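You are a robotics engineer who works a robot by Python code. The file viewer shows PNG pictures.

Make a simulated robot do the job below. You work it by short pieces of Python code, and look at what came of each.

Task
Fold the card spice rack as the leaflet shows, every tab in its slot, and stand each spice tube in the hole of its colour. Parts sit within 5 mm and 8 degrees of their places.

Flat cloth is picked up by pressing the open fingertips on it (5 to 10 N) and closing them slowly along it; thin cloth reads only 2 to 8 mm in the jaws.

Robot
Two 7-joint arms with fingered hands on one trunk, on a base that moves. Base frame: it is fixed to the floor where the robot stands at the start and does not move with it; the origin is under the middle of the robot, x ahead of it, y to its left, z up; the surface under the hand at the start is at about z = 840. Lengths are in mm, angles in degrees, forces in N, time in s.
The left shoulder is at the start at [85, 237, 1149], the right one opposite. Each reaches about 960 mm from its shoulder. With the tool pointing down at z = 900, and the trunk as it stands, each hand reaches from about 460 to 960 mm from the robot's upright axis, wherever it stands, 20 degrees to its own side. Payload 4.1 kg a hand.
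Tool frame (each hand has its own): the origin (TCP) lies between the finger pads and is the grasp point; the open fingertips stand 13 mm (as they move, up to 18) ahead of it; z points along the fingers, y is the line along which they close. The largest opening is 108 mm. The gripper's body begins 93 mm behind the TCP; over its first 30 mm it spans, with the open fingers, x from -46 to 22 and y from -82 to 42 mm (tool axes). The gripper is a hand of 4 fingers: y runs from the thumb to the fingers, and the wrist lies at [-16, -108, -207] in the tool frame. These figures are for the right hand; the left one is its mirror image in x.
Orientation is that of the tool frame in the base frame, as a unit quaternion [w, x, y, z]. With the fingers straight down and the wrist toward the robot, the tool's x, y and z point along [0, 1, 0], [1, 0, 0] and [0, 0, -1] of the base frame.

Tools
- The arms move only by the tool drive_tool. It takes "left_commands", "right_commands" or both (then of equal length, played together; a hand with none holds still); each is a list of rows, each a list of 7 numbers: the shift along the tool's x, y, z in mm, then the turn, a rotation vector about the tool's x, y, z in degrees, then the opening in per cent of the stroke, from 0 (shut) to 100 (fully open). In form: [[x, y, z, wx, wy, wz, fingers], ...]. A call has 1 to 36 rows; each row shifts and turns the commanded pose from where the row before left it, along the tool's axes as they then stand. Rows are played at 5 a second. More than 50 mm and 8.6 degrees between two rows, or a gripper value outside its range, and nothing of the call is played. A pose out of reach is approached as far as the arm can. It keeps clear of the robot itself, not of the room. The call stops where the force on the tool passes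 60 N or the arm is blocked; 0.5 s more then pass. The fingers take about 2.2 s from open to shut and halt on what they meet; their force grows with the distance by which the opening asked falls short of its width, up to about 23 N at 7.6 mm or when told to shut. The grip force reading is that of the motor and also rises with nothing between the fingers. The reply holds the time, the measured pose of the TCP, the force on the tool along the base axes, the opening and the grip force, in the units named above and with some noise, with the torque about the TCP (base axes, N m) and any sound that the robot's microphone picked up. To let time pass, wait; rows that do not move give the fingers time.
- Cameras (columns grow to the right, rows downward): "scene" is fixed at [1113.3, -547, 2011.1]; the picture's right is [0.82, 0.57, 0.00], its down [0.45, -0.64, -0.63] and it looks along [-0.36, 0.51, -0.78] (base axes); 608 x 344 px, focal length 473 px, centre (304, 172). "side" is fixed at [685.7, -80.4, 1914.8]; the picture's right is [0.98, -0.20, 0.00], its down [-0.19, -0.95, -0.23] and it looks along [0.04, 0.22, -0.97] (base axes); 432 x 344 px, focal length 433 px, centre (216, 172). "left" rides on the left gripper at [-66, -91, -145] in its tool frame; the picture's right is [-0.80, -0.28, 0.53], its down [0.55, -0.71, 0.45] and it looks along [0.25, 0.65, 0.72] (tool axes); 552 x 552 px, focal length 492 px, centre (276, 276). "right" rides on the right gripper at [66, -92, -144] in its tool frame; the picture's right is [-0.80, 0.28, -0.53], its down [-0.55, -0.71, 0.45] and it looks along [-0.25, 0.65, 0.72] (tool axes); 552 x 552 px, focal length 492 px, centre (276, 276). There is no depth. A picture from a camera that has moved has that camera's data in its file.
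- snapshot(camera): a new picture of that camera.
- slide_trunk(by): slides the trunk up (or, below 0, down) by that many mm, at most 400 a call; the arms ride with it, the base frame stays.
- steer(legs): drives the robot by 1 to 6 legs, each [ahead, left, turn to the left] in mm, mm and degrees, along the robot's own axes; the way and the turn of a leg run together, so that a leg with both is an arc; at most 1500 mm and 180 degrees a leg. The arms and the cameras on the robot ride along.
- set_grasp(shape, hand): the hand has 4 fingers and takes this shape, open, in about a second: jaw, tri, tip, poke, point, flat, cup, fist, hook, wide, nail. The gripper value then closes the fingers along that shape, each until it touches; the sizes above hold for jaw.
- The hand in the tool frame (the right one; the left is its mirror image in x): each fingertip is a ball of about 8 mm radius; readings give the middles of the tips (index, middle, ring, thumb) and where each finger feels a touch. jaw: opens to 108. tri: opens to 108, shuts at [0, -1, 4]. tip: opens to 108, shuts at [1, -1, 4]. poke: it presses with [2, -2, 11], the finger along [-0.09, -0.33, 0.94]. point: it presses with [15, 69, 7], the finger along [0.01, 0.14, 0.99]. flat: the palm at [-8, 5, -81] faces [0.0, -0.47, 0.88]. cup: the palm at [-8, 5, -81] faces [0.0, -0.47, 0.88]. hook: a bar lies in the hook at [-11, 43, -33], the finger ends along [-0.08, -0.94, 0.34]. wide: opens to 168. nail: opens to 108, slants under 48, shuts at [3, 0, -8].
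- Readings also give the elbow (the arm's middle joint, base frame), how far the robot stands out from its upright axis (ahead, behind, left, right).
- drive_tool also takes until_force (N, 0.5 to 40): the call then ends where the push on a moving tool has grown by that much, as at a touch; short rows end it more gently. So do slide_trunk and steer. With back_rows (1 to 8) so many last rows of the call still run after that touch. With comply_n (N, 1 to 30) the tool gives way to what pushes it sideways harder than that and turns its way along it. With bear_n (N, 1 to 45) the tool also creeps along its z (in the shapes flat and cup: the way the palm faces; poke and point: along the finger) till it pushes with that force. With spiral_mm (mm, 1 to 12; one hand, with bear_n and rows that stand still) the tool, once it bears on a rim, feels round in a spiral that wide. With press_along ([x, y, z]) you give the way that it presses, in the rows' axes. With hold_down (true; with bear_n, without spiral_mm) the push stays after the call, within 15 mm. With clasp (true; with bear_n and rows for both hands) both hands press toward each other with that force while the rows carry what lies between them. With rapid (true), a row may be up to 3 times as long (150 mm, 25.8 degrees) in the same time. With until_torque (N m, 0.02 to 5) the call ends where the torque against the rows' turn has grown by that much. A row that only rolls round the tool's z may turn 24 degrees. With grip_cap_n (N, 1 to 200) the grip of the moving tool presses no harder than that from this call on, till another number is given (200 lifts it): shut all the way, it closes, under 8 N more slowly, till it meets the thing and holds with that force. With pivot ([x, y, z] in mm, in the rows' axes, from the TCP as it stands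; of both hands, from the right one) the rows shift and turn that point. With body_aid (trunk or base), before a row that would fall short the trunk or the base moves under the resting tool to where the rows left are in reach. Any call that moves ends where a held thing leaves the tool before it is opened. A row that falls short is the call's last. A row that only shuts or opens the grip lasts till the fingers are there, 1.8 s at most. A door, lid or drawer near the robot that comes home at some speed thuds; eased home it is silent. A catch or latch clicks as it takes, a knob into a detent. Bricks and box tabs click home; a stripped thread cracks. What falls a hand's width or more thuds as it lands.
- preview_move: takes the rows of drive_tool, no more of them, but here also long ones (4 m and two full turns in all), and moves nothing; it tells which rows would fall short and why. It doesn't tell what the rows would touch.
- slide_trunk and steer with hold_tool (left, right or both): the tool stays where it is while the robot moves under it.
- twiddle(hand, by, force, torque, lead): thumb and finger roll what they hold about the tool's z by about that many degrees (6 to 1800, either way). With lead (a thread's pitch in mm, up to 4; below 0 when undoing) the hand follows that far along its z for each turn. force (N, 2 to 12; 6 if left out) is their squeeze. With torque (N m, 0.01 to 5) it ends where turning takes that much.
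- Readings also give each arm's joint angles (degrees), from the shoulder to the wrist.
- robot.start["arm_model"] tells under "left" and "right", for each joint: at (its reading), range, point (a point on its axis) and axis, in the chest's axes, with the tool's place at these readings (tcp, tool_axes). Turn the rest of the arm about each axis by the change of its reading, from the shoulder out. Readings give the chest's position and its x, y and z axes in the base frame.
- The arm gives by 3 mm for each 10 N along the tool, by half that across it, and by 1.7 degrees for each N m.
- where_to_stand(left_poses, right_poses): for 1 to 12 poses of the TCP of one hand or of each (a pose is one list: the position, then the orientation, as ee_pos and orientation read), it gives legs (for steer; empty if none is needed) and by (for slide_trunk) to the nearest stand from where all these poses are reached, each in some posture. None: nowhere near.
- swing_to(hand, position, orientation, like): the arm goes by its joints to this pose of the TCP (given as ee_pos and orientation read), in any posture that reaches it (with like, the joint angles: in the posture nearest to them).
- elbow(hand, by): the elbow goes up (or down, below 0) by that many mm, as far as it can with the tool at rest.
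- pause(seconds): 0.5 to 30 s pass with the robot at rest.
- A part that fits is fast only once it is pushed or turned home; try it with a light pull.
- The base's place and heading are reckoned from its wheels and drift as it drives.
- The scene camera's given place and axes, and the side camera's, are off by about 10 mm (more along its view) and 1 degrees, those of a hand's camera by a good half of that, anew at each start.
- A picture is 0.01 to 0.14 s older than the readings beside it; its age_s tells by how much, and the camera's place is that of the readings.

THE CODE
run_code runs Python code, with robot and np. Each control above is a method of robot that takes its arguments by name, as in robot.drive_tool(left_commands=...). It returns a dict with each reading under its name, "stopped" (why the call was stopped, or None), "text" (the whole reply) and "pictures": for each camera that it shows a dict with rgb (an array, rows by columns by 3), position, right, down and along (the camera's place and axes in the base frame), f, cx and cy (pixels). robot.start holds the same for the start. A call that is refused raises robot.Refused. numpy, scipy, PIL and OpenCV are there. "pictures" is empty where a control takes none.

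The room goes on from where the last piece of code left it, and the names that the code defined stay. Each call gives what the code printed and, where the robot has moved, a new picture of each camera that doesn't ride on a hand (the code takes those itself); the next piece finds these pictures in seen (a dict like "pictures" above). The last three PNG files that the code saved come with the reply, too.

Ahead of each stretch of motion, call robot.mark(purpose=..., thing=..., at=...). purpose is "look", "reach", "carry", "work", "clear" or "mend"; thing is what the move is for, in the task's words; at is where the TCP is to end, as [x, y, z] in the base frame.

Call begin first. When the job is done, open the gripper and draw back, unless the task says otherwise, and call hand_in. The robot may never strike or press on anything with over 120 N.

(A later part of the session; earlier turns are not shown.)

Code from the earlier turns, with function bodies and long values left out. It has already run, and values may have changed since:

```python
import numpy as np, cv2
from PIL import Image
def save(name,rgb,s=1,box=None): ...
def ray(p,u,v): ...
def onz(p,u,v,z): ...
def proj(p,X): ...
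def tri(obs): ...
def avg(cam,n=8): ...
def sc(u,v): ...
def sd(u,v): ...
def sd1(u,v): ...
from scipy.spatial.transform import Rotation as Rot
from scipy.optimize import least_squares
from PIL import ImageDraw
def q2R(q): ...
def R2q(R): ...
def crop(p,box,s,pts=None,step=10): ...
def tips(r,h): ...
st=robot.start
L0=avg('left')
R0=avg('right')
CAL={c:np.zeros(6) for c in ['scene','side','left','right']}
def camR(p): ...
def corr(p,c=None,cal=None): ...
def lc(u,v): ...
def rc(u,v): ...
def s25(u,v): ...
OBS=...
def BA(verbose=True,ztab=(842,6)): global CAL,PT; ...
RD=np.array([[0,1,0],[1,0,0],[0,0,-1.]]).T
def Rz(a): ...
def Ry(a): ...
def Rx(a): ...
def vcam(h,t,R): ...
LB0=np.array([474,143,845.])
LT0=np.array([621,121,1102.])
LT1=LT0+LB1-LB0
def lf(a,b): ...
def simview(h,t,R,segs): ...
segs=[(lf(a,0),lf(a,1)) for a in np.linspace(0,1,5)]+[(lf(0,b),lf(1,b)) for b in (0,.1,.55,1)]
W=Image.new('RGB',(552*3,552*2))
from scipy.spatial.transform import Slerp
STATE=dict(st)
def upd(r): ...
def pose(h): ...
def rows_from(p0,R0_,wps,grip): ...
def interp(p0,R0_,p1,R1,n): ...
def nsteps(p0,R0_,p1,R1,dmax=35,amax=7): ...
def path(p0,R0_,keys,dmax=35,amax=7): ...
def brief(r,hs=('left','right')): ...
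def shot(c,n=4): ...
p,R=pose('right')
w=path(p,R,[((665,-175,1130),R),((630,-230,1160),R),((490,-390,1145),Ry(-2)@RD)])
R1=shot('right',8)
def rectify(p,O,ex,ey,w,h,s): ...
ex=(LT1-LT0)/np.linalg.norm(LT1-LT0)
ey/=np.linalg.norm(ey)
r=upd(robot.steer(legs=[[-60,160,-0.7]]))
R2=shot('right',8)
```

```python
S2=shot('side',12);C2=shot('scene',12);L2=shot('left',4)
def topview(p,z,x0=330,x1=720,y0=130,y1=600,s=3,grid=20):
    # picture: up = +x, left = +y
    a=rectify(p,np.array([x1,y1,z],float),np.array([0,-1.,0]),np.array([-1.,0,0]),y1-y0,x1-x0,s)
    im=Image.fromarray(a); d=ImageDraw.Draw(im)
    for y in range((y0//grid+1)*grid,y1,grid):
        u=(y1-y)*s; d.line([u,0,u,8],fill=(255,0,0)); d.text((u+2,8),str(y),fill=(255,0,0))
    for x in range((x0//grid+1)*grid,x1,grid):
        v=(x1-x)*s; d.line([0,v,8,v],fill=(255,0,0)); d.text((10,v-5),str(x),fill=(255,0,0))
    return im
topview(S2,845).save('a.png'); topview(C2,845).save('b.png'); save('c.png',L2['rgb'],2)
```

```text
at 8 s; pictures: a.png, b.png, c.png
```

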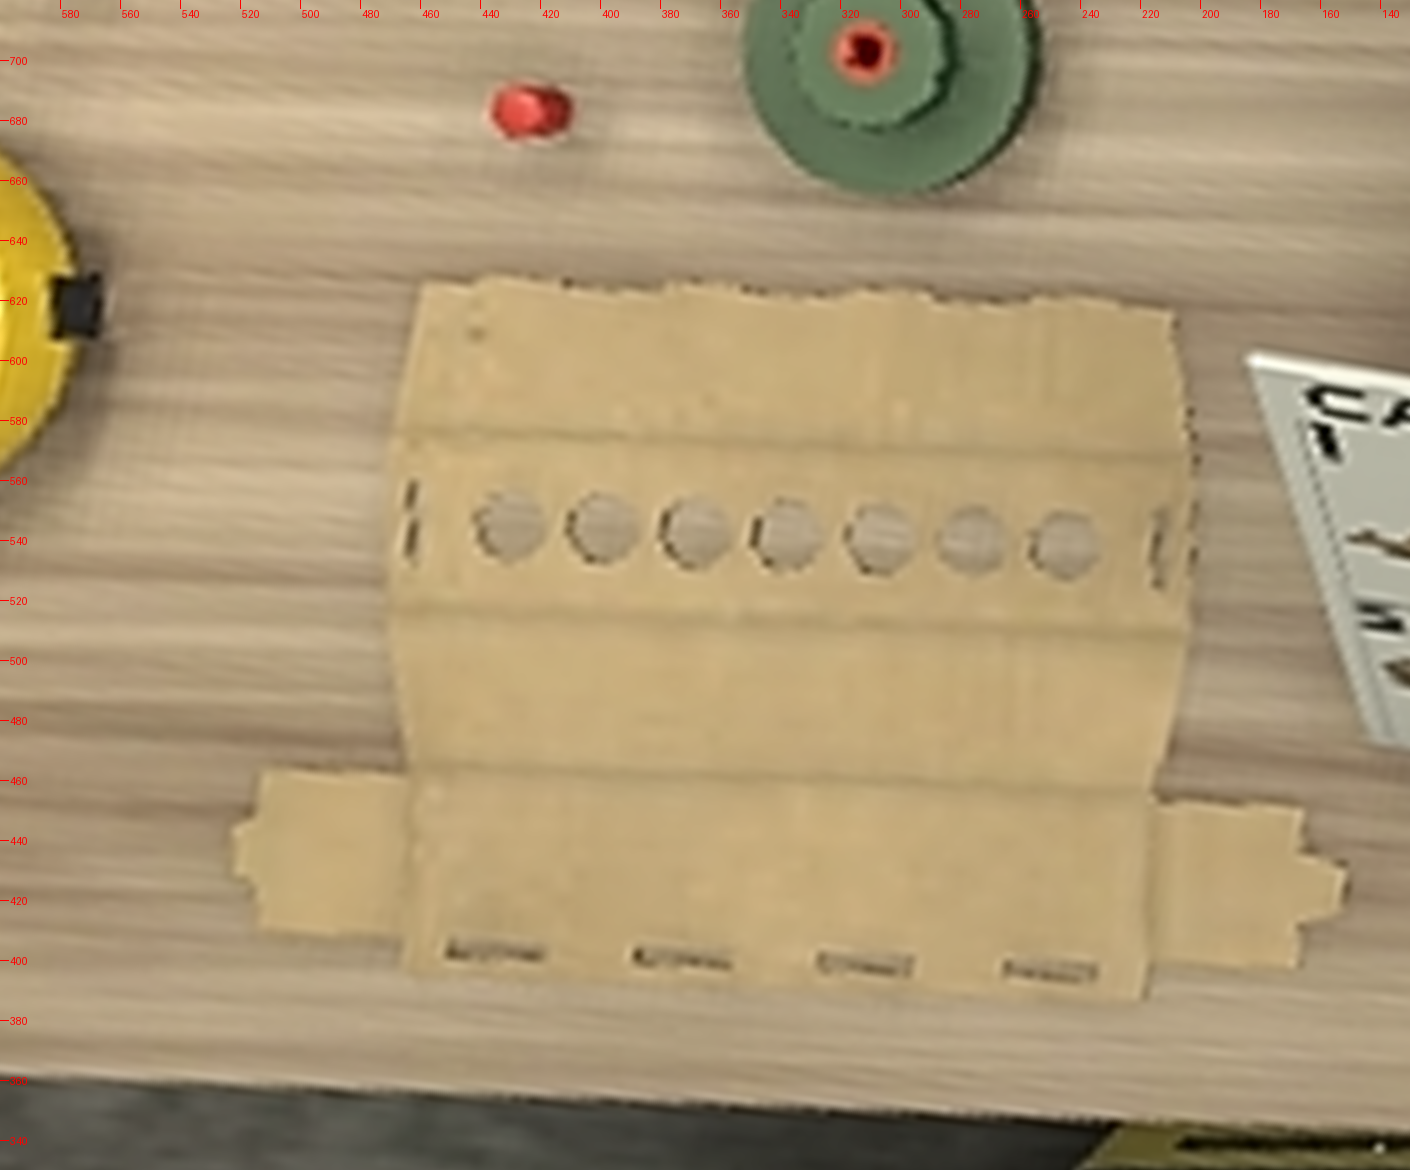

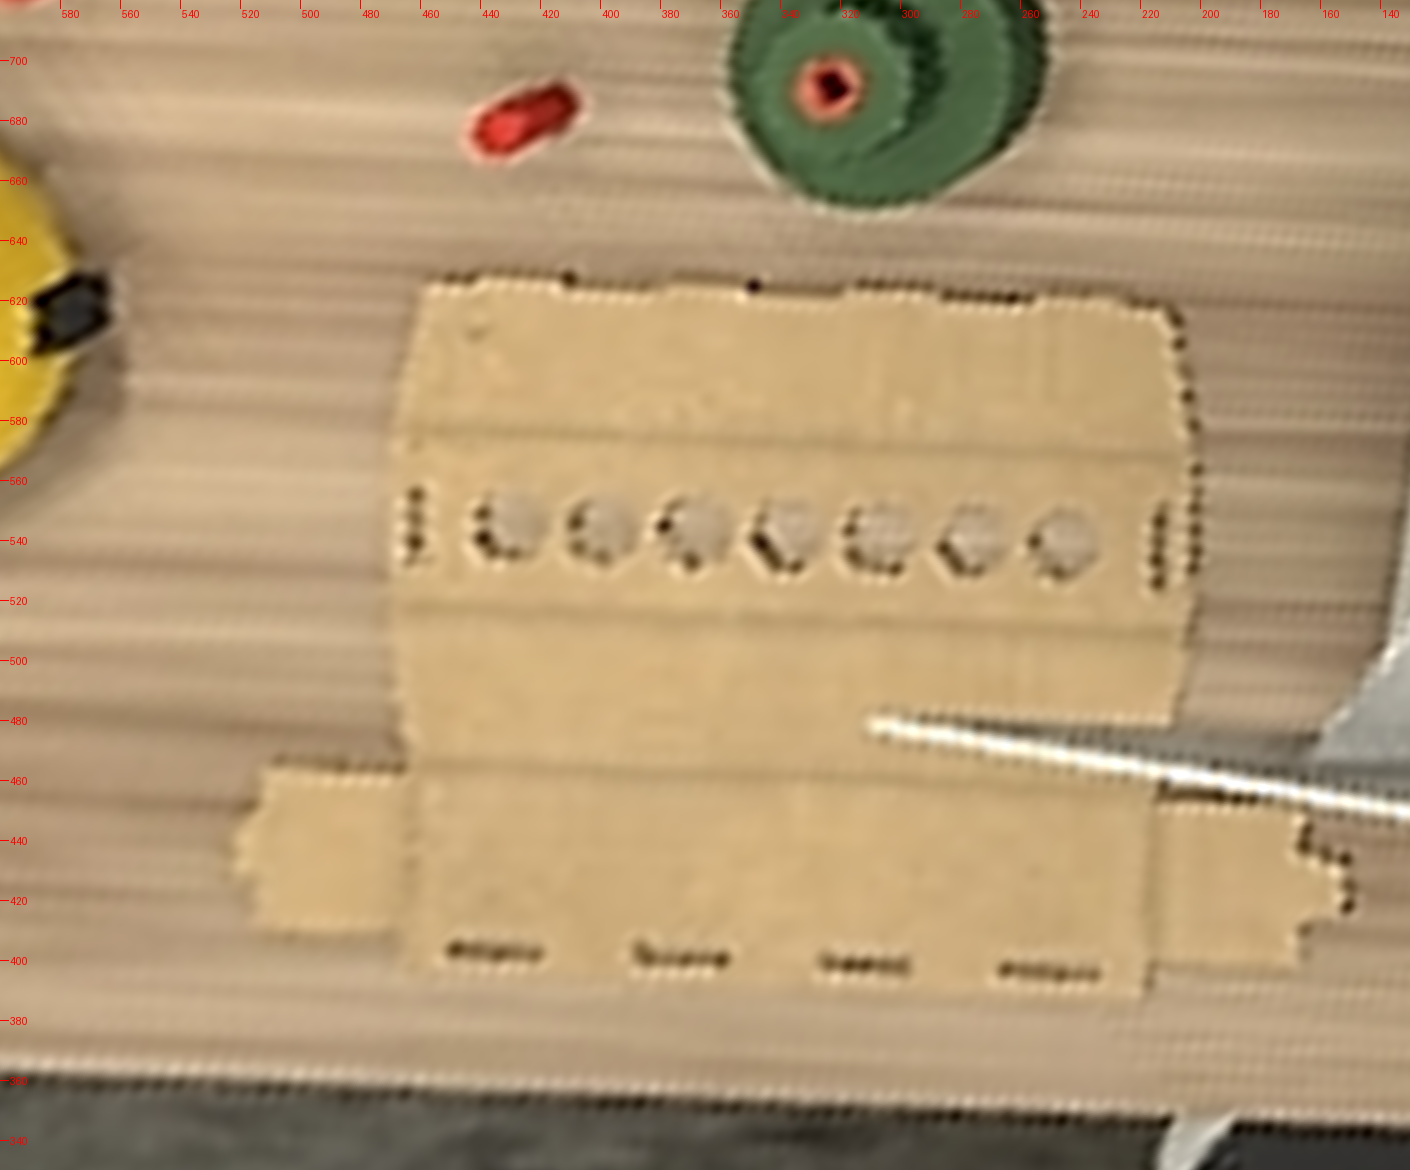

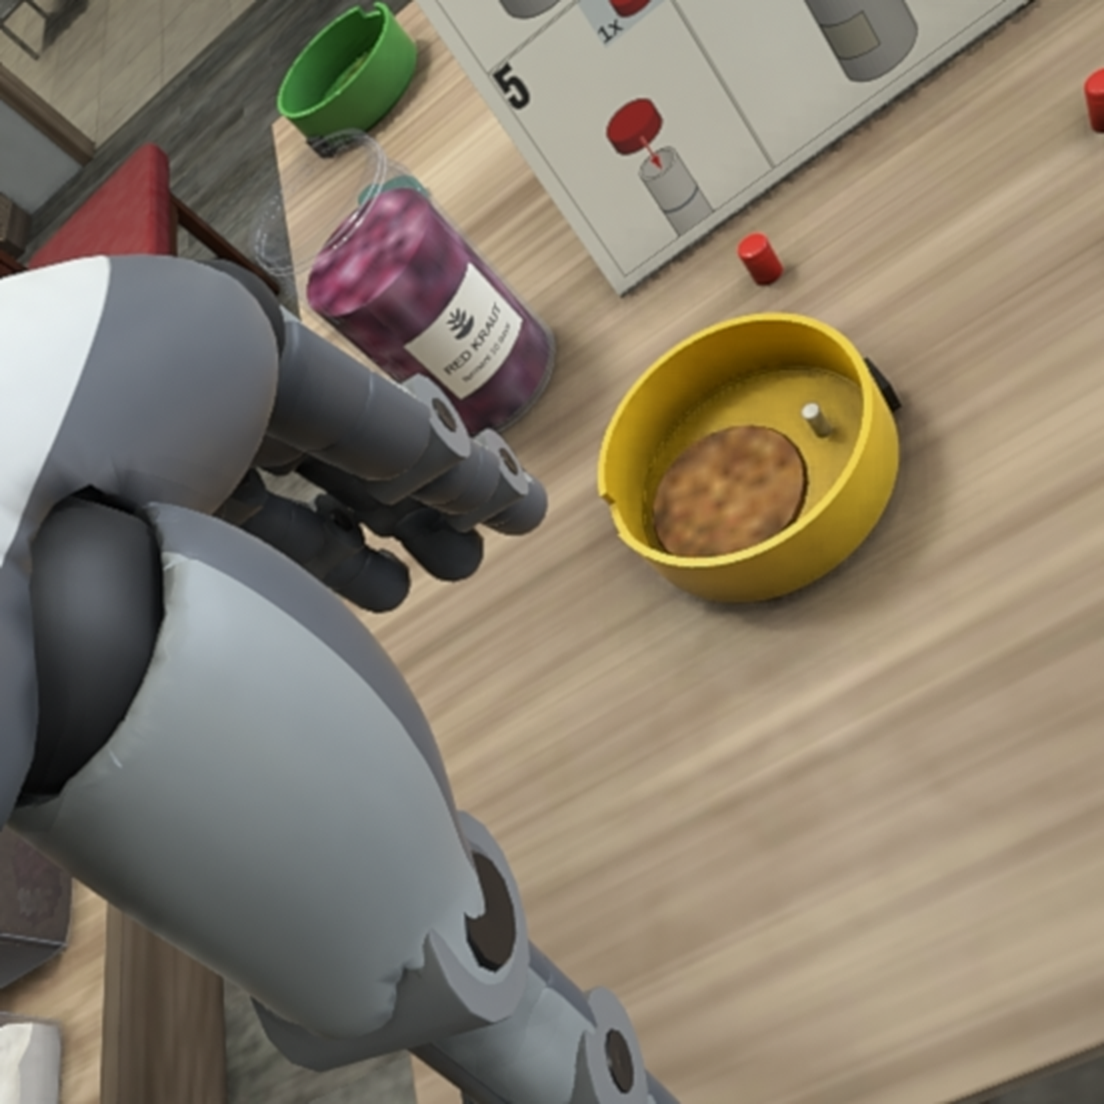

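```python
robot.mark(purpose='reach',thing='card spice rack blank',at=[425,160,940])
r=upd(robot.set_grasp(shape='nail',hand='right'))
r=upd(robot.set_grasp(shape='nail',hand='left')); print(r['text'])
R3=shot('right');C3=shot('scene');L3=shot('left')
crop(corr(R3),(0,0,552,552),2,tips(r,'right'),50).save('a.png')
crop(corr(C3),(100,40,220,160),8,tips(r,'right'),10).save('b.png')
```

```text
time_s: 9.8
left_ee_pos: [408.8, 681.9, 1076.0]
left_orientation: [-0.001, 0.706, 0.708, -0.001]
left_ft_force: [-0.8, 0.6, 0.8]
left_wrist_torque: [-0.02, 0.02, 0.0]
left_width: 100.5
left_grip_force: 0.1
left_shape: nail
left_fingertips: [[0.0, 60.4, 2.7], [10.6, -3.7, -48.8], [27.3, -8.1, -53.9], [7.1, -60.7, 1.5]]
left_joint angles: [44.4, 69.6, -15.6, 129.0, 66.0, -98.1, 53.9]
left_elbow: [101.7, 909.3, 1095.0]
right_ee_pos: [317.5, -48.3, 1149.8]
right_orientation: [0.01, 0.705, 0.709, 0.011]
right_ft_force: [0.2, -0.1, 0.1]
right_wrist_torque: [0.02, -0.03, 0.01]
right_width: 103.7
right_grip_force: 0.1
right_shape: nail
right_fingertips: [[0.4, 57.3, 5.0], [-10.0, -4.3, -51.3], [-27.2, -8.0, -59.4], [-6.4, -61.6, 1.9]]
right_joint angles: [45.2, 109.4, -21.1, 114.1, -81.6, 69.3, -148.9]
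right_elbow: [-66.0, -254.4, 1288.2]
trunk travel left (down, up): [-651.0, 289.0]
robot x, y, heading: [-170.5, 340.5, 0.4]
stands out: [652.0, 289.0, 648.0, 677.0]
chest position: [-167.4, 340.2, 1144.6]
chest axes: [[1.0, 0.0028, -0.0029], [-0.0028, 1.0, 0.0003], [0.0029, -0.0003, 1.0]]
at 16 s; pictures: scene, side, a.png, b.png
```

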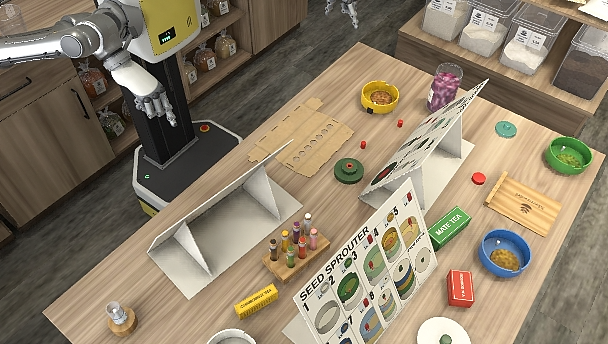

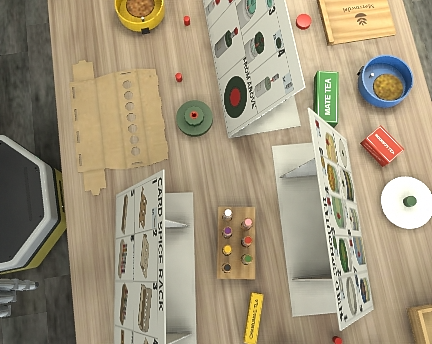

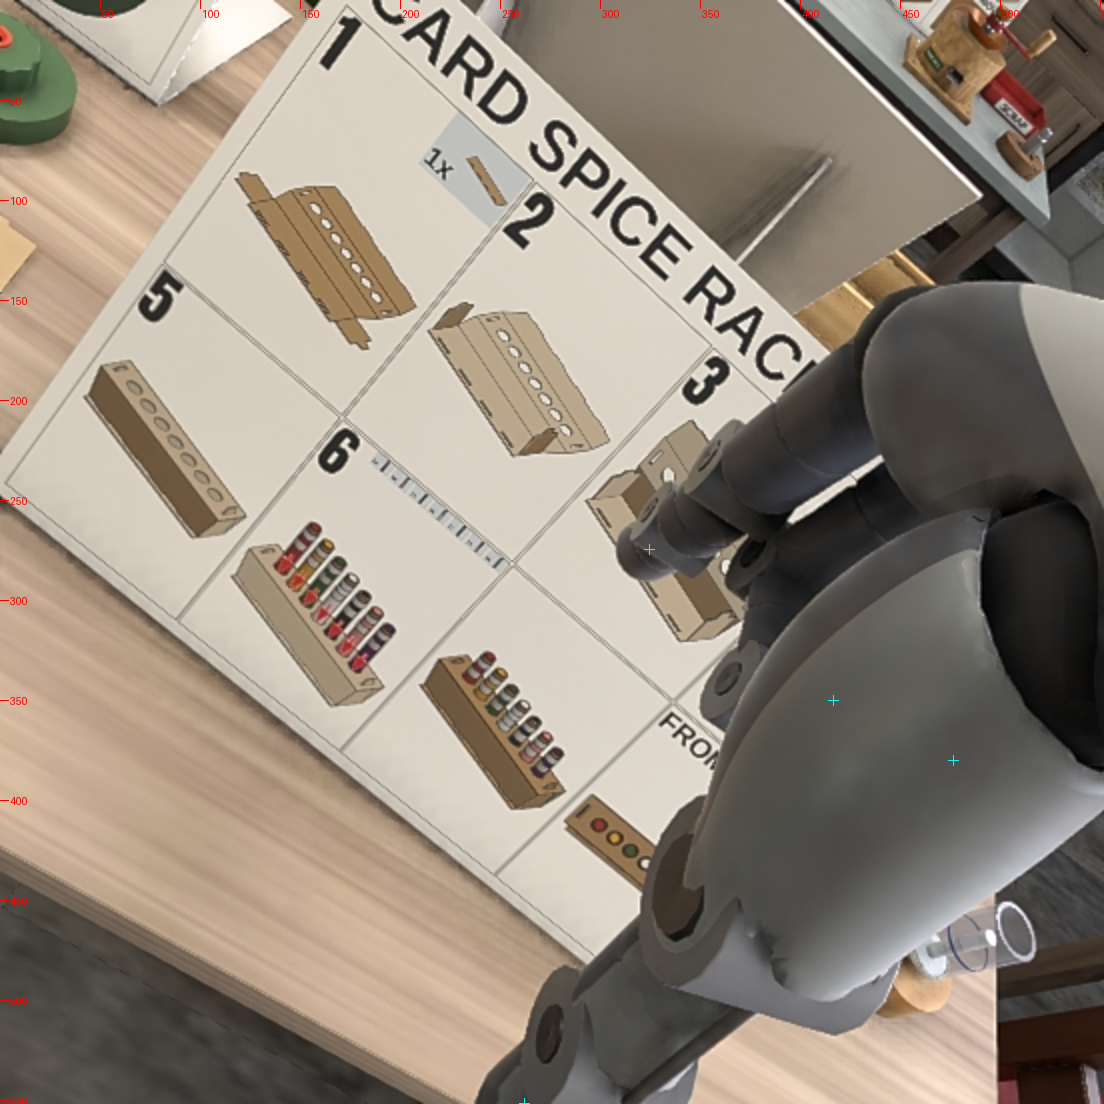

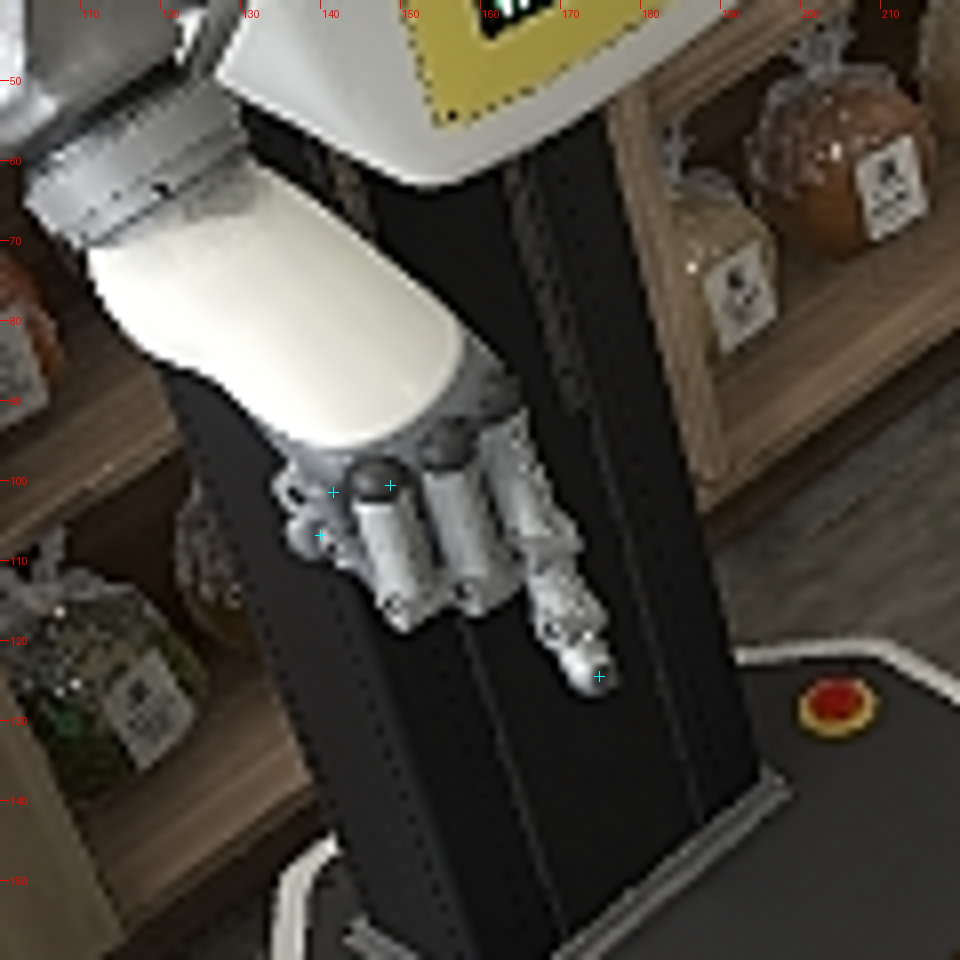

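```python
AM=st['arm_model']
def fk(h,q,chest=None):
    m=AM[h]; R=np.eye(3); t=np.zeros(3); pts=[]
    for a0,pt,ax,qi in zip(m['at'],m['point'],m['axis'],q):
        pt=np.array(pt);ax=np.array(ax)/np.linalg.norm(ax)
        pts.append(R@pt+t)
        Ri=Rot.from_rotvec(ax*np.radians(qi-a0)).as_matrix()
        t=t+R@(pt-Ri@pt); R=R@Ri
    tcp=R@np.array(m['tcp'])+t; Rt=R@np.array(m['tool_axes']).T
    cp,CA=chest or (np.array(STATE['chest position']),np.array(STATE['chest axes']).T)
    return cp+CA@tcp,CA@Rt,np.array(pts)@CA.T+cp
for h in('left','right'):
    a,b,c=fk(h,STATE[h+'_joint angles']); print(h,a.round(1),STATE[h+'_ee_pos'],c[3].round())
def pad(w,n):
    return w+[w[-1]]*(n-len(w))
def resample(p0,R0_,keys,n):
    # n poses, evenly along the polyline through the keys
    P=[np.array(p0,float)]+[np.array(k[0],float) for k in keys]; Rs=[R0_]+[k[1] for k in keys]
    d=[0]+[max(np.linalg.norm(P[i+1]-P[i]),5*np.degrees(Rot.from_matrix(Rs[i].T@Rs[i+1]).magnitude()),1e-3) for i in range(len(keys))]
    s=np.cumsum(d); sl=Slerp(s,Rot.from_matrix(Rs)); P=np.array(P)
    return [(np.array([np.interp(t,s,P[:,k]) for k in range(3)]),sl(min(t,s[-1])).as_matrix()) for t in np.linspace(0,s[-1],n+1)[1:]],s[-1]
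GRIP={'left':100,'right':100}
def go(left=None,right=None,gl=None,gr=None,step=32,n=None,still=0,preview=False,quiet=False,frm=None,**kw):
    K={'left':left,'right':right};G={'left':gl,'right':gr};args={}
    hs=[h for h in K if K[h] is not None]
    start={h:(frm or {}).get(h) or pose(h) for h in hs}
    if n is None: n=max(max(1,int(np.ceil(resample(*start[h],K[h],1)[1]/step))) for h in hs)
    for h in hs:
        w,_=resample(*start[h],K[h],n); w=pad(w,n+still)
        g=GRIP[h] if G[h] is None else G[h]
        args[h+'_commands']=rows_from(*start[h],w,g)
    if preview:
        print(robot.preview_move(**args)['text']); return
    r=upd(robot.drive_tool(**args,**kw))
    for h in hs:
        if G[h] is not None: GRIP[h]=G[h][-1] if hasattr(G[h],'__len__') else G[h]
    if not quiet:
        brief(r,hs)
        for h in hs:
            p,R=pose(h); print('  err',h,(p-K[h][-1][0]).round(1),Rot.from_matrix(R@K[h][-1][1].T).as_rotvec(degrees=True).round(1),'tips',r[h+'_fingertips'][0],r[h+'_fingertips'][3],'j',r[h+'_joint angles'])
    return r
RL=Rz(-22)@RD; RR=Rz(-2)@RD
go(left=[((422,420,935),RL)],right=[((410,160,935),RR)],gl=32,gr=32,preview=True)
```

```text
left [ 405.3  681.8 1078.6] [408.8, 681.9, 1076.0] [ 101.  907. 1096.]
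right [ 311.2  -49.  1152.4] [317.5, -48.3, 1149.8] [ -67. -257. 1286.]
every row is in reach
left fingertips at the last pose, as now bent (base frame): [[479.0, 398.0, 932.0], [422.0, 432.0, 986.0], [425.0, 449.0, 995.0], [368.0, 450.0, 933.0]]
right fingertips at the last pose, as now bent (base frame): [[467.0, 159.0, 930.0], [406.0, 151.0, 986.0], [401.0, 134.0, 994.0], [349.0, 156.0, 933.0]]
at 18 s; pictures: scene, side
```

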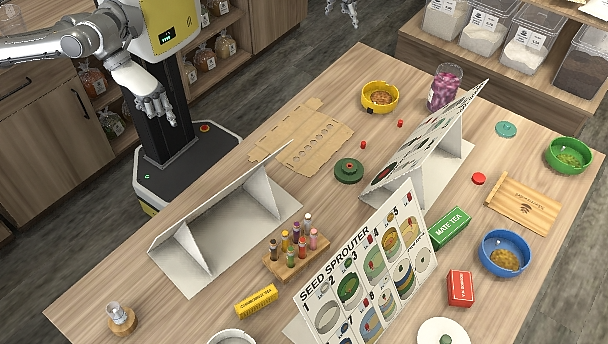

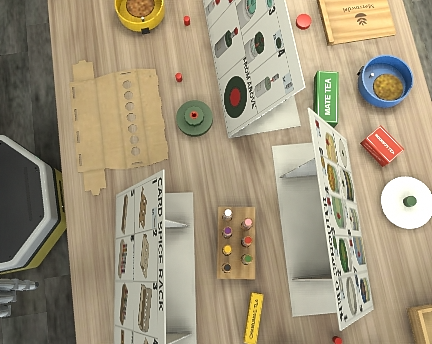

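```python
robot.mark(purpose='reach',thing='right end flap of the card spice rack',at=[410,160,935])
r=go(left=[((422,420,935),RL)],right=[((410,160,935),RR)],gl=32,gr=32)
print(r['text'])
R4=shot('right',6);L4=shot('left',6);S4=shot('side',6);C4=shot('scene',6); st4=dict(STATE)
crop(corr(R4),(0,0,552,552),2,tips(r,'right')[[0,3]],50).save('a.png')
crop(corr(L4),(0,0,552,552),2,tips(r,'left')[[0,3]],50).save('b.png')
crop(corr(C4),(220,80,360,190),8,np.vstack([tips(r,'right')[[0,3]],tips(r,'left')[[0,3]]]),10).save('c.png')
```

```text
t 21.6 stopped None
  left [424.8, 422.5, 935.1] [0.002, 0.828, 0.561, -0.002] F [-0.3, -0.2, 0.2] w 35.2 g 0.1 elb [212.9, 763.9, 989.5]
  right [411.5, 161.1, 934.6] [0.002, 0.719, 0.695, 0.0] F [0.0, -0.5, -0.3] w 34.8 g 0.1 elb [188.1, -164.3, 1095.8]
  err left [2.8 2.5 0.1] [-0.3  0.1  0.2] tips [-1.6, 25.2, -8.6] [1.4, -25.7, -9.2] j [51.5, 40.4, -46.0, 127.0, 41.8, -92.5, 55.2]
  err right [ 1.5  1.1 -0.4] [-0.2 -0.2  0.1] tips [0.8, 25.3, -8.3] [-1.1, -25.9, -9.0] j [59.3, 58.8, -44.6, 117.5, -128.0, 89.7, -115.7]
time_s: 21.6
left_ee_pos: [424.8, 422.5, 935.1]
left_orientation: [0.002, 0.828, 0.561, -0.002]
left_ft_force: [-0.3, -0.2, 0.2]
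left_wrist_torque: [-0.01, -0.02, -0.02]
left_width: 35.2
left_grip_force: 0.1
left_shape: nail
left_fingertips: [[-1.6, 25.2, -8.6], [8.9, -4.5, -51.1], [26.9, -8.0, -59.6], [1.4, -25.7, -9.2]]
left_joint angles: [51.5, 40.4, -46.0, 127.0, 41.8, -92.5, 55.2]
left_elbow: [212.9, 763.9, 989.5]
right_ee_pos: [411.5, 161.1, 934.6]
right_orientation: [0.002, 0.719, 0.695, 0.0]
right_ft_force: [0.0, -0.5, -0.3]
right_wrist_torque: [-0.01, -0.01, 0.01]
right_width: 34.8
right_grip_force: 0.1
right_shape: nail
right_fingertips: [[0.8, 25.3, -8.3], [-10.0, -4.3, -51.3], [-27.4, -6.4, -59.9], [-1.1, -25.9, -9.0]]
right_joint angles: [59.3, 58.8, -44.6, 117.5, -128.0, 89.7, -115.7]
right_elbow: [188.1, -164.3, 1095.8]
left joints allow a turn about the tool's z of: [230.0, -100.0]
right joints allow a turn about the tool's z of: [300.0, -40.0]
trunk travel left (down, up): [-651.0, 289.0]
robot x, y, heading: [-170.5, 340.5, 0.4]
stands out: [657.0, 289.0, 500.0, 580.0]
chest position: [-164.9, 339.2, 1144.0]
chest axes: [[1.0, 0.0028, -0.0041], [-0.0028, 1.0, 0.0004], [0.0041, -0.0004, 1.0]]
at 22 s; pictures: scene, side, a.png, b.png, c.png
```

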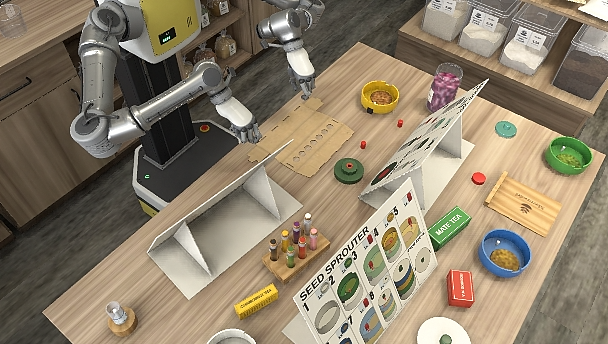

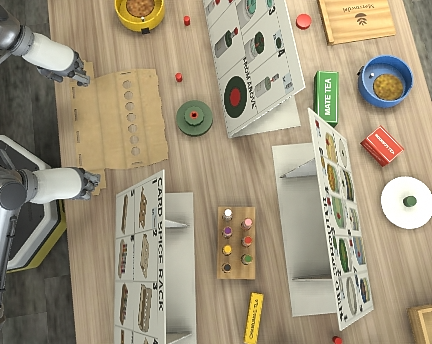

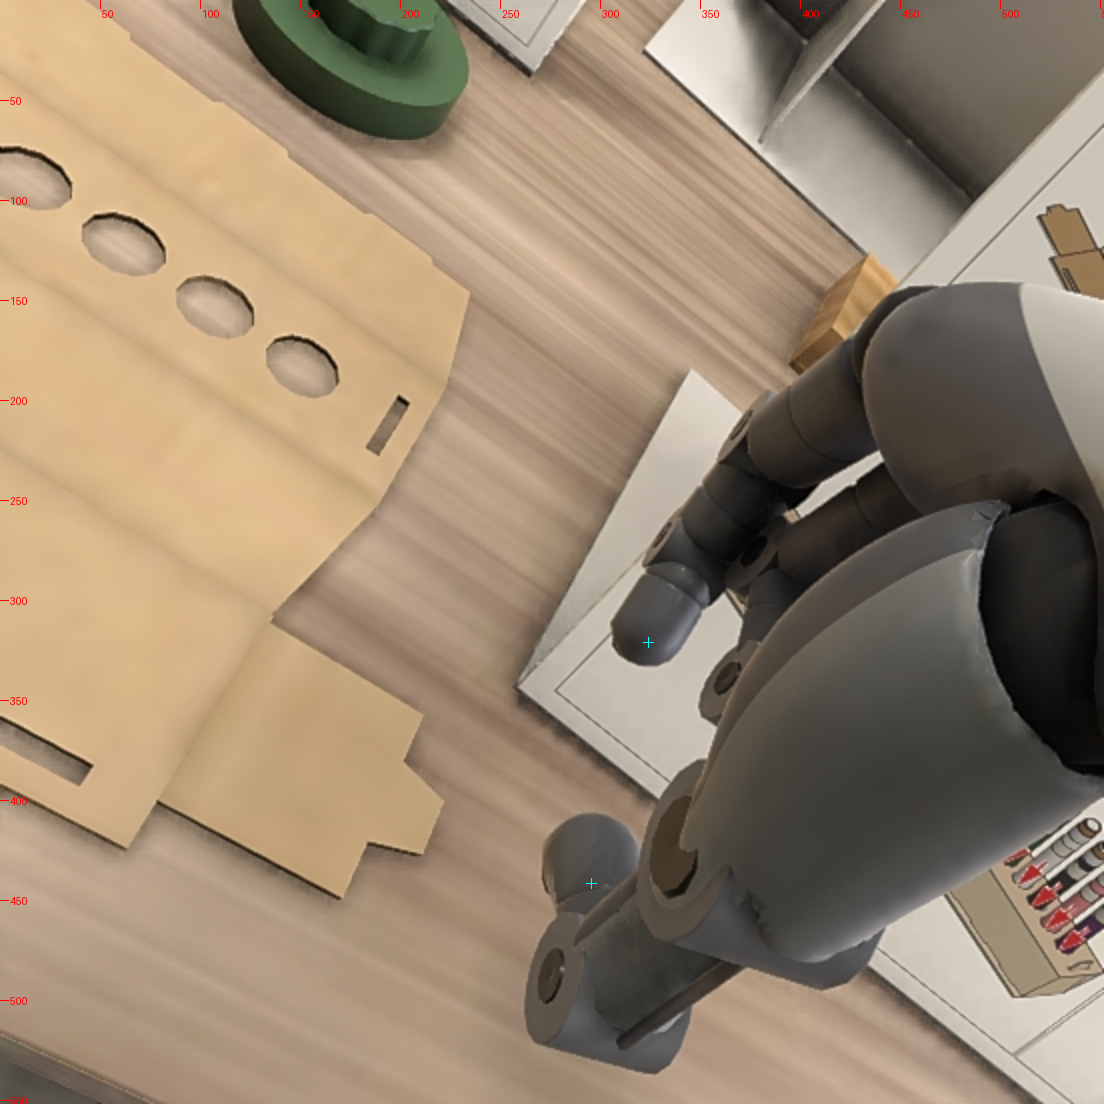

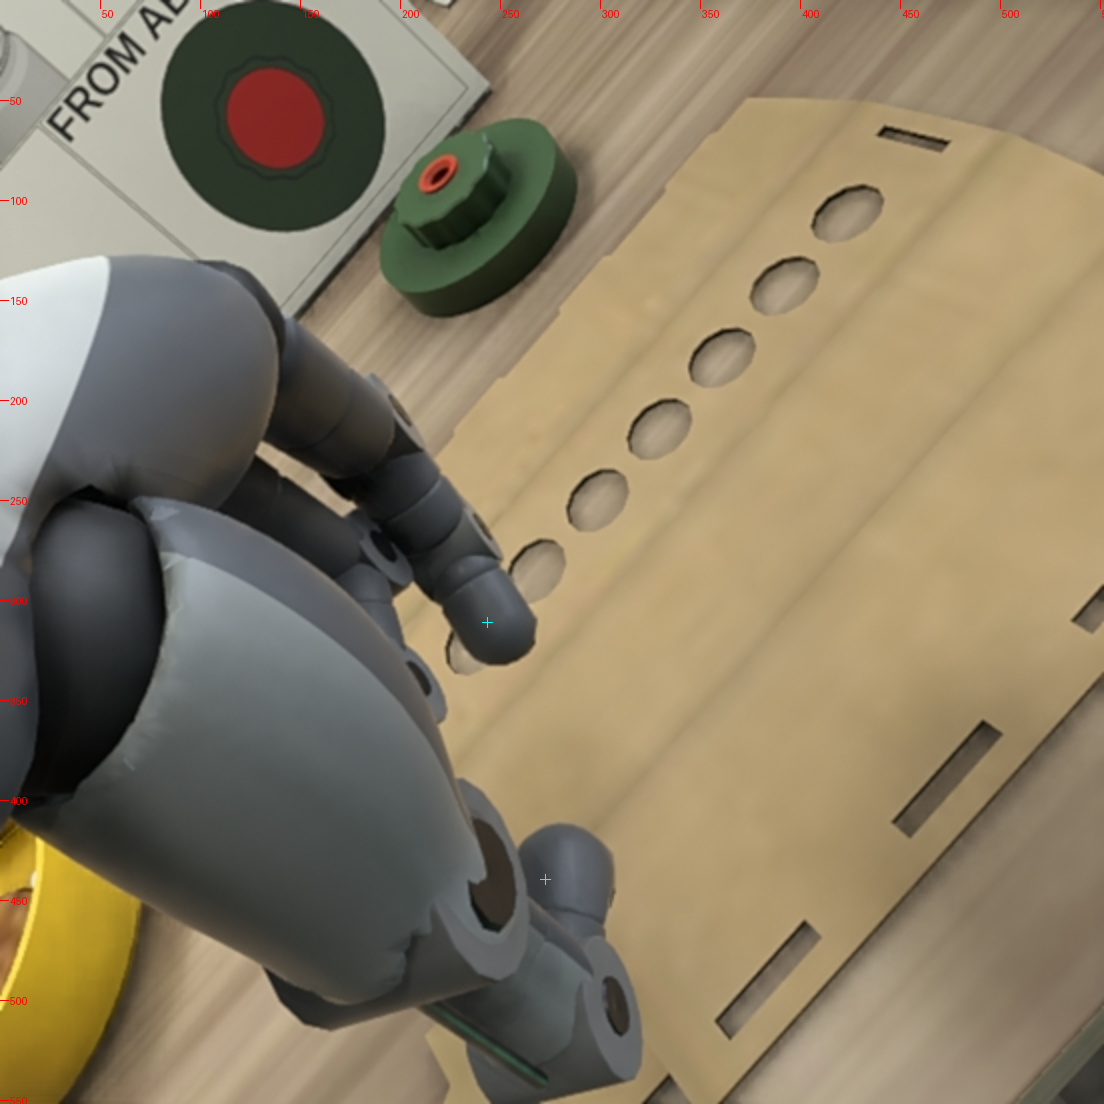

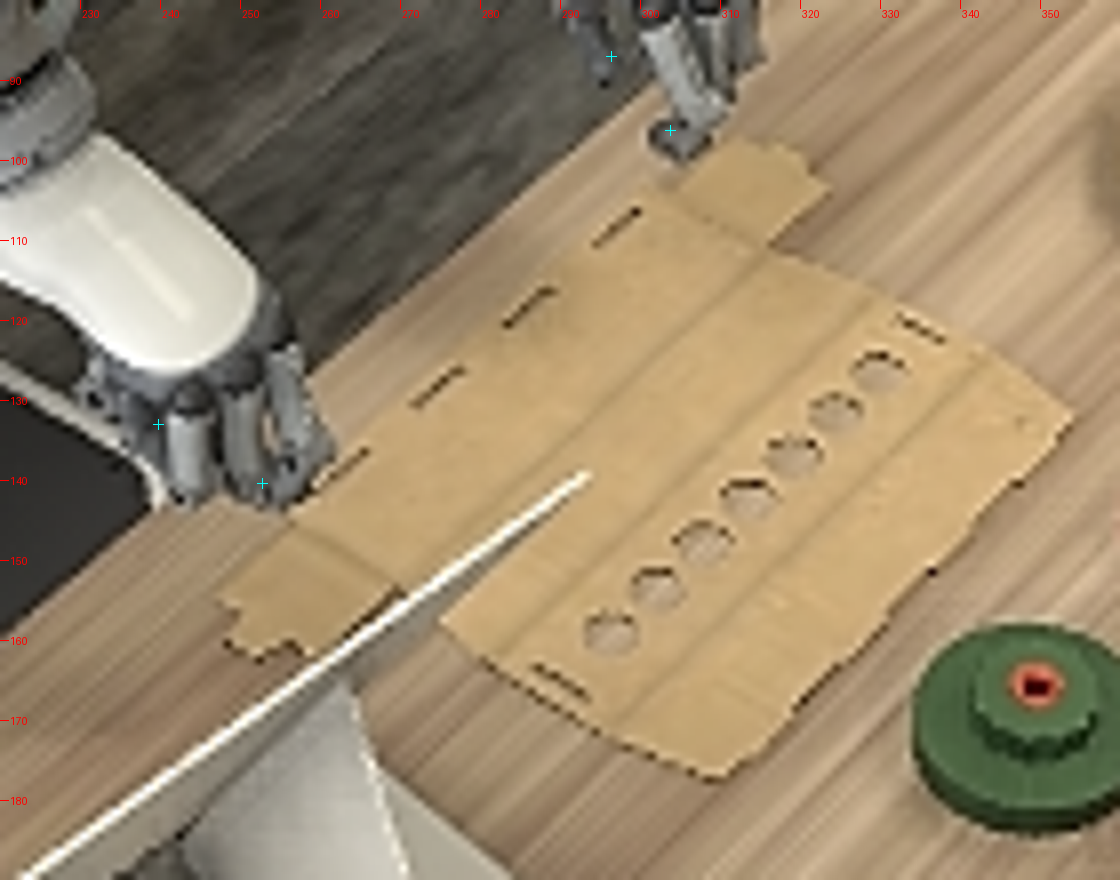

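```python
def r4(u,v): return (R4,u/2,v/2)
def l4(u,v): return (L4,u/2,v/2)
def r2(u,v): return (R2,u/2,v/2)
def fromtop(p,u,v,x1=720,y1=600,s=3,z=845):
    X=np.array([x1-v/s,y1-u/s,z]); uv=proj(corr(p),X); return (p,uv[0],uv[1])
def ts(u,v): return fromtop(S2,u,v)
def tc(u,v): return fromtop(C2,u,v)
OBS.update(dict(
 bfr=[ts(1174,313),tc(1174,313),r4(470,294),l4(747,98),r2(39,246)],
 c3R=[r4(447,385),l4(868,101),ts(1197,459)],c2R=[r4(376,510),l4(1012,133),ts(1190,636)],
 c1R=[r4(271,614),ts(1154,793)],
 fRb=[r4(423,716),ts(1303,810)],tRb0=[r4(404,761)],tRb1=[r4(444,802)],tRf1=[r4(423,852)],tRf0=[r4(368,842)],fRf=[r4(343,897),ts(1298,969),tc(1298,967)],fRc=[r4(159,800)],
 bnr=[r4(128,848),ts(1146,999),tc(1146,998)],
 s4a=[r4(93,765)],s4b=[r4(83,786)],
 sRa=[r4(400,395),l4(877,135)],sRb=[r4(410,401),l4(884,126)],sRc=[r4(378,456),l4(951,142)],sRd=[r4(366,449),l4(944,151)],
 hole7=[r4(302,366),l4(847,213),ts(1064,545),tc(1063,545)],hole6=[r4(215,307),l4(785,285),ts(972,541),tc(971,541)],
 hole5=[r4(124,244),l4(722,357),lc(1069,1030),ts(880,539),tc(878,539)],hole4=[r4(29,178),l4(659,429),lc(979,1065),ts(786,535),tc(786,536)],
 hole3=[l4(597,500),ts(694,532),tc(693,533)],hole2=[l4(536,571),ts(602,528),tc(601,529)],hole1=[ts(509,525),tc(509,526)],
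 s1a=[l4(805,920)],s1b=[l4(821,937)],s1c=[l4(729,1039)],s1d=[l4(715,1021)],s2a=[l4(984,720)],s2b=[l4(1002,734)],s2c=[l4(910,838)],s2d=[l4(892,823)],
 s1=[l4(767,979),ts(495,951),tc(495,951)],s2=[l4(947,778),ts(682,959),tc(682,958)],
 fLb=[ts(262,771),tc(263,770),l4(425,1039)],fLf=[ts(258,931),tc(257,930)],tL=[ts(234,850),tc(235,850)],bnl=[ts(402,974)],c1L=[ts(408,762)],
))
OBS['cap']+=[l4(438,173),r2(3,38)]; OBS['jarleaf']+=[r4(531,72),l4(491,91),r2(159,105)]; OBS['seedbase1']+=[r4(645,50)]; OBS['strut1']+=[r4(761,143)]
OBS['leaf_back']+=[r4(692,370)]; OBS['leafBL']=[r4(516,688),sd(350,585)]
OBS['seedtop2']+=[r2(982,197),(R1,401.5,40)]
ONB=['bfr','c3R','c2R','c1R','fRb','tRb0','tRb1','tRf1','tRf0','fRf','fRc','bnr','s4a','s4b','sRa','sRb','sRc','sRd','hole7','hole6','hole5','hole4','hole3','hole2','hole1','s1a','s1b','s1c','s1d','s2a','s2b','s2c','s2d','s1','s2','fLb','fLf','tL','bnl','c1L','bfl']
# pictures taken at earlier stands get a small shift of their own (wheel drift)
for p,g in [(L0,0),(R0,0),(R1,1)]: p['grp']=g
def shifted(q,d):
    R=Rot.from_rotvec(np.radians(d[3:])).as_matrix(); q=dict(q)
    q['position']=q['position']+d[:3]
    for k in('right','down','along'): q[k]=R@q[k]
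    return q
TIPOBS=[] # (hand, picture, state, finger, u, v, key)
for k,(u,v) in enumerate([(516,503),(451,549),(379,582)]): TIPOBS.append(('left',L0,st,k,u/2,v/2,'j%d'%k))
for k,(u,v) in enumerate([(624,516),(684,558),(756,588)]): TIPOBS.append(('right',R0,st,k,u/2,v/2,'j%d'%k))
TIPOBS+=[('right',R4,st4,0,649/2,628/2,'n0'),('right',R4,st4,3,590/2,860/2,'n3'),('left',L4,st4,0,498/2,626/2,'n0'),('left',L4,st4,3,567/2,870/2,'n3')]
def BA2(verbose=True):
    global CAL,PT,ZB,DP,TOFF
    cams=list(CAL); names=list(OBS)
    pics=[]; 
    for n in names:
        for p,u,v in OBS[n]:
            if p['cam'] in('left','right') and not any(p is q for q in pics): pics.append(p)
    keys=sorted({t[6] for t in TIPOBS})
    X0=[tri([(corr(p),u,v) for p,u,v in OBS[n]])[0] if n not in ONB else onz(corr(OBS[n][0][0]),*OBS[n][0][1:],845) for n in names]
    o1=25;o2=o1+6;o3=o2+6*len(pics);o4=o3+3*len(keys)
    x0=np.concatenate([CAL[c] for c in cams]+[[845],np.zeros(o4-25)]+X0)
    def mk(x):
        cal={c:x[6*i:6*i+6] for i,c in enumerate(cams)}; cache={}
        def cp(p):
            if id(p) not in cache:
                q=corr(p,cal=cal)
                for i,pp in enumerate(pics):
                    if pp is p: q=shifted(q,x[o2+6*i:o2+6*i+6])
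                if 'grp' in p:
                    g=x[o1+3*p['grp']:o1+3*p['grp']+3]; q=shifted(q,np.array([g[0],g[1],0,0,0,g[2]]))
                cache[id(p)]=q
            return cache[id(p)]
        return cal,cp
    def tipres(x,cal):
        out=[]
        for h,p,s,k,u,v,key in TIPOBS:
            off=x[o3+3*keys.index(key):][:3]*([-1,1,1] if h=='left' else 1)
            c=corr(vcam(h,np.zeros(3),np.eye(3)),cal=cal)
            out.append(proj(c,np.array(s[h+'_fingertips'][k])+off)-[u,v])
        return np.array(out)
    def res(x):
        cal,cp=mk(x); zb=x[24]; r=[]
        for c in cams:
            r+=list(cal[c]/(np.array([10,10,16,1,1,1]) if c in('scene','side') else np.array([4,4,6,.5,.5,.5])))
        r.append((zb-843)/6); r+=list(x[o1:o2]/np.array([6,6,.5]*2)); r+=list(x[o2:o3]/np.array([1,1,1,.15,.15,.15]*len(pics))); r+=list(x[o3:o4]/2)
        for i,n in enumerate(names):
            X=x[o4+3*i:o4+3*i+3]
            for p,u,v in OBS[n]: r+=list((proj(cp(p),X)-[u,v])/(0.4 if p['cam'] in('scene','side') else 0.7))
            if n in ONB: r.append((X[2]-zb)/0.4)
        r+=list(tipres(x,cal).ravel()/1.5)
        return np.array(r)
    s=least_squares(res,x0,loss='soft_l1',f_scale=1.5,max_nfev=40)
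    x=s.x; CAL,cp=mk(x); ZB=x[24]
    PT={n:x[o4+3*i:o4+3*i+3] for i,n in enumerate(names)}
    TOFF={k:x[o3+3*i:o3+3*i+3] for i,k in enumerate(keys)}
    if verbose:
        for c in cams: print(c,CAL[c].round(2))
        print('zb',ZB,'cost',s.cost,'odo',x[o1:o2].round(2)); print(x[o2:o3].reshape(-1,6).round(2)); print({k:v.round(1) for k,v in TOFF.items()}); print(tipres(x,CAL).round(1).tolist())
        for n in names: print(n,PT[n].round(1),[tuple(np.round(proj(cp(p),PT[n])-[u,v],1).tolist()) for p,u,v in OBS[n]])
BA2()
```

```text
scene [ 7.2   2.25  3.41 -0.29  0.21 -0.98]
side [ 2.88 -3.02 -0.72 -0.57 -0.24 -0.17]
left [-0.84  0.49  4.49 -0.45 -0.24 -0.12]
right [-5.94 -1.25 -8.18  0.19 -0.27  0.19]
zb 843.652809456777 cost 49.388741427144396 odo [ 2.28  1.52  0.27 -0.75  2.3   0.16]
[[-0.45 -0.48 -0.44 -0.08  0.05 -0.09]
 [ 0.48 -0.28  0.18  0.02 -0.04 -0.02]
 [ 0.54  0.37  0.07  0.01 -0.02  0.09]
 [-0.21 -0.06  0.18  0.09 -0.01  0.01]
 [-0.41  0.32  0.08 -0.    0.01  0.05]
 [-0.02  0.06 -0.1   0.01  0.02  0.01]]
{'j0': array([-0.7, -0.2, -0. ]), 'j1': array([-0.6, -0.3,  0.2]), 'j2': array([-0.6, -0.1, -0.4]), 'n0': array([-1. , -0.5, -0. ]), 'n3': array([0.3, 0.3, 0. ])}
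[[0.2, 0.3], [1.2, 0.2], [-0.4, -0.2], [0.1, -0.4], [1.2, -0.4], [-0.6, 0.2], [0.2, 0.9], [-0.6, -1.1], [0.3, -1.0], [-0.5, 1.1]]
leaf_top [ 623.3  123.2 1102.6] [(0.2, -0.0), (-0.1, 0.1)]
leaf_back [664.1 115.  843.8] [(0.1, 0.2), (-0.3, 0.1), (-0.0, -0.2)]
cap [704.9 302.8 876.1] [(0.1, -0.2), (0.3, 0.1), (0.5, -0.9), (0.6, 0.3), (-1.4, -0.9)]
peg [684.3 422.7 862.5] [(0.2, -0.0), (-0.1, 0.6), (-0.3, 0.0)]
bfr [618.2 213.6 843.8] [(0.1, -0.7), (0.4, -0.2), (-0.1, -0.2), (1.1, 0.3), (0.9, 0.4)]
bnr [387.9 220.6 843.6] [(-0.0, -0.2), (-0.2, 0.2), (-0.3, -0.1)]
hole7 [540.1 248.3 843.7] [(0.1, -0.1), (0.0, 0.3), (0.0, 0.1), (-0.1, 0.1)]
hole1 [546.4 434.3 843.7] [(-0.1, -0.0), (0.0, 0.1)]
hole4 [543.4 340.7 843.6] [(-0.2, 0.1), (0.0, -0.6), (-0.5, 0.3), (0.1, 0.3), (-0.1, 0.3)]
bfl [626.8 462.4 843.6] [(0.3, -0.6), (0.3, -0.1)]
white [734.8  35.2 951.4] [(-0.1, 0.0), (0.0, -0.1)]
black [708.6 -82.3 954.7] [(0.1, -0.1), (0.1, 0.4), (-0.2, -0.1)]
green [757.1 -72.2 953.4] [(0.0, -0.3), (0.3, -0.0), (-0.0, 0.2)]
pink [774.5   6.4 953.2] [(-0.0, -0.0), (-0.1, -0.3), (0.2, 0.1)]
red [765.5 -32.6 954.2] [(-0.4, 0.0), (0.3, -0.1), (-0.1, -0.0)]
yellow [717.7 -43.3 953.5] [(-0.3, 0.1), (0.2, 0.1), (-0.2, -0.1)]
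purple [726.7  -4.3 954.5] [(-0.1, 0.0), (0.0, -0.0)]
seedtop [ 926.6  189.2 1104.8] [(-0.3, 0.1), (0.1, -0.2)]
seedtop2 [ 881.6 -226.4 1105.6] [(0.4, 0.0), (-0.2, 0.1), (0.2, -0.0), (0.0, 0.3), (-0.1, 0.0)]
jarleaf [780.1 238.1 844.2] [(0.5, -0.0), (-1.1, 0.1), (-0.5, -0.1), (0.2, 0.5), (-0.1, -0.0), (0.2, 0.1)]
seedbase1 [886.7 193.6 841.8] [(-0.1, 0.2), (-0.2, 0.0), (0.0, 0.0)]
seedbase2 [ 841.8 -222.9  841.7] [(0.2, -0.1), (0.0, 0.2), (-0.0, -0.1)]
strut1 [887.7 109.4 843.8] [(0.2, 0.1), (0.3, 0.4), (0.1, -0.4)]
strut2 [ 860.9 -140.   842.9] [(-0.0, -0.1), (0.0, 0.0)]
hc1 [ 770.2 -120.7  869.2] [(-0.3, -0.0), (0.0, -0.3), (-0.1, 0.3)]
hc2 [ 683.3 -101.1  867.2] [(0.0, -0.7), (0.5, 0.6), (0.4, -0.2)]
tea1 [ 780.8 -158.1  880.6] [(0.0, 0.9), (-0.6, -0.6), (-0.2, 0.1)]
hole5 [542.1 310.1 843.7] [(-0.1, -0.1), (-0.3, 0.1), (0.3, -0.1), (0.0, -0.0), (-0.1, 0.2)]
c3R [568.5 204.9 843.6] [(-0.2, 1.8), (-1.5, -0.7), (-0.2, -0.2)]
c2R [508.5 207.2 843.4] [(0.5, -2.1), (0.7, 0.2), (-0.5, -0.2)]
c1R [457.4 218.7 843.7] [(0.0, 0.1), (0.0, -0.1)]
fRb [452.8 168.7 843.8] [(-0.1, 0.3), (0.4, -0.1)]
tRb0 [438.3 168.8 843.7] [(0.0, -0.0)]
tRb1 [433.4 154.1 843.7] [(0.0, -0.0)]
tRf1 [418.3 154.8 843.7] [(0.0, -0.0)]
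tRf0 [414.  169.6 843.7] [(0.0, -0.0)]
fRf [398.9 170.2 843.7] [(-0.0, 0.0), (0.2, -0.0), (-0.1, -0.1)]
fRc [400.3 219.9 843.7] [(0.0, -0.0)]
s4a [400.7 236.5 843.7] [(0.0, -0.0)]
s4b [395.6 235.9 843.7] [(0.0, -0.0)]
sRa [553.  217.5 843.7] [(-0.1, 0.3), (-0.3, -0.1)]
sRb [553.2 213.7 843.7] [(-0.1, 0.4), (-0.3, -0.1)]
sRc [525.6 214.3 843.6] [(-0.2, -0.1), (0.1, -0.2)]
sRd [525.2 218.4 843.7] [(0.1, 0.1), (-0.1, 0.1)]
hole6 [541.  279.1 843.7] [(0.2, -0.1), (-0.2, 0.2), (-0.1, 0.1), (-0.2, 0.1)]
hole3 [544.1 372.  843.7] [(-0.2, 0.1), (-0.1, 0.1), (-0.1, 0.2)]
hole2 [545.  402.8 843.6] [(-0.4, -0.0), (-0.2, 0.2), (-0.2, 0.2)]
s1a [406.5 422.6 843.7] [(0.0, 0.0)]
s1b [401.3 422.8 843.7] [(0.0, -0.0)]
s1c [402.5 454.1 843.7] [(0.0, 0.0)]
s1d [407.5 453.9 843.7] [(0.0, -0.0)]
s2a [404.3 360.9 843.7] [(-0.0, 0.0)]
s2b [399.3 361.3 843.7] [(-0.0, 0.0)]
s2c [400.2 392.6 843.7] [(0.0, -0.0)]
s2d [405.4 392.5 843.7] [(-0.0, 0.0)]
s1 [404.5 438.4 843.7] [(0.0, 0.1), (0.2, 0.1), (0.0, 0.1)]
s2 [402.3 376.6 843.7] [(0.2, 0.0), (0.3, -0.2), (0.2, -0.0)]
fLb [463.8 517.8 843.6] [(-0.2, -0.3), (0.0, -0.2), (0.1, -0.2)]
fLf [410.7 518.3 843.7] [(0.0, -0.1), (-0.1, 0.0)]
tL [437.6 526.1 843.7] [(-0.0, 0.0), (0.0, -0.0)]
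bnl [396.3 469.9 843.7] [(0.0, -0.0)]
c1L [467.2 468.  843.7] [(-0.0, 0.0)]
leafBL [476.1 145.3 844.8] [(0.0, 0.0), (0.0, -0.0)]
at 22 s; pictures: none, as the robot has not moved
```

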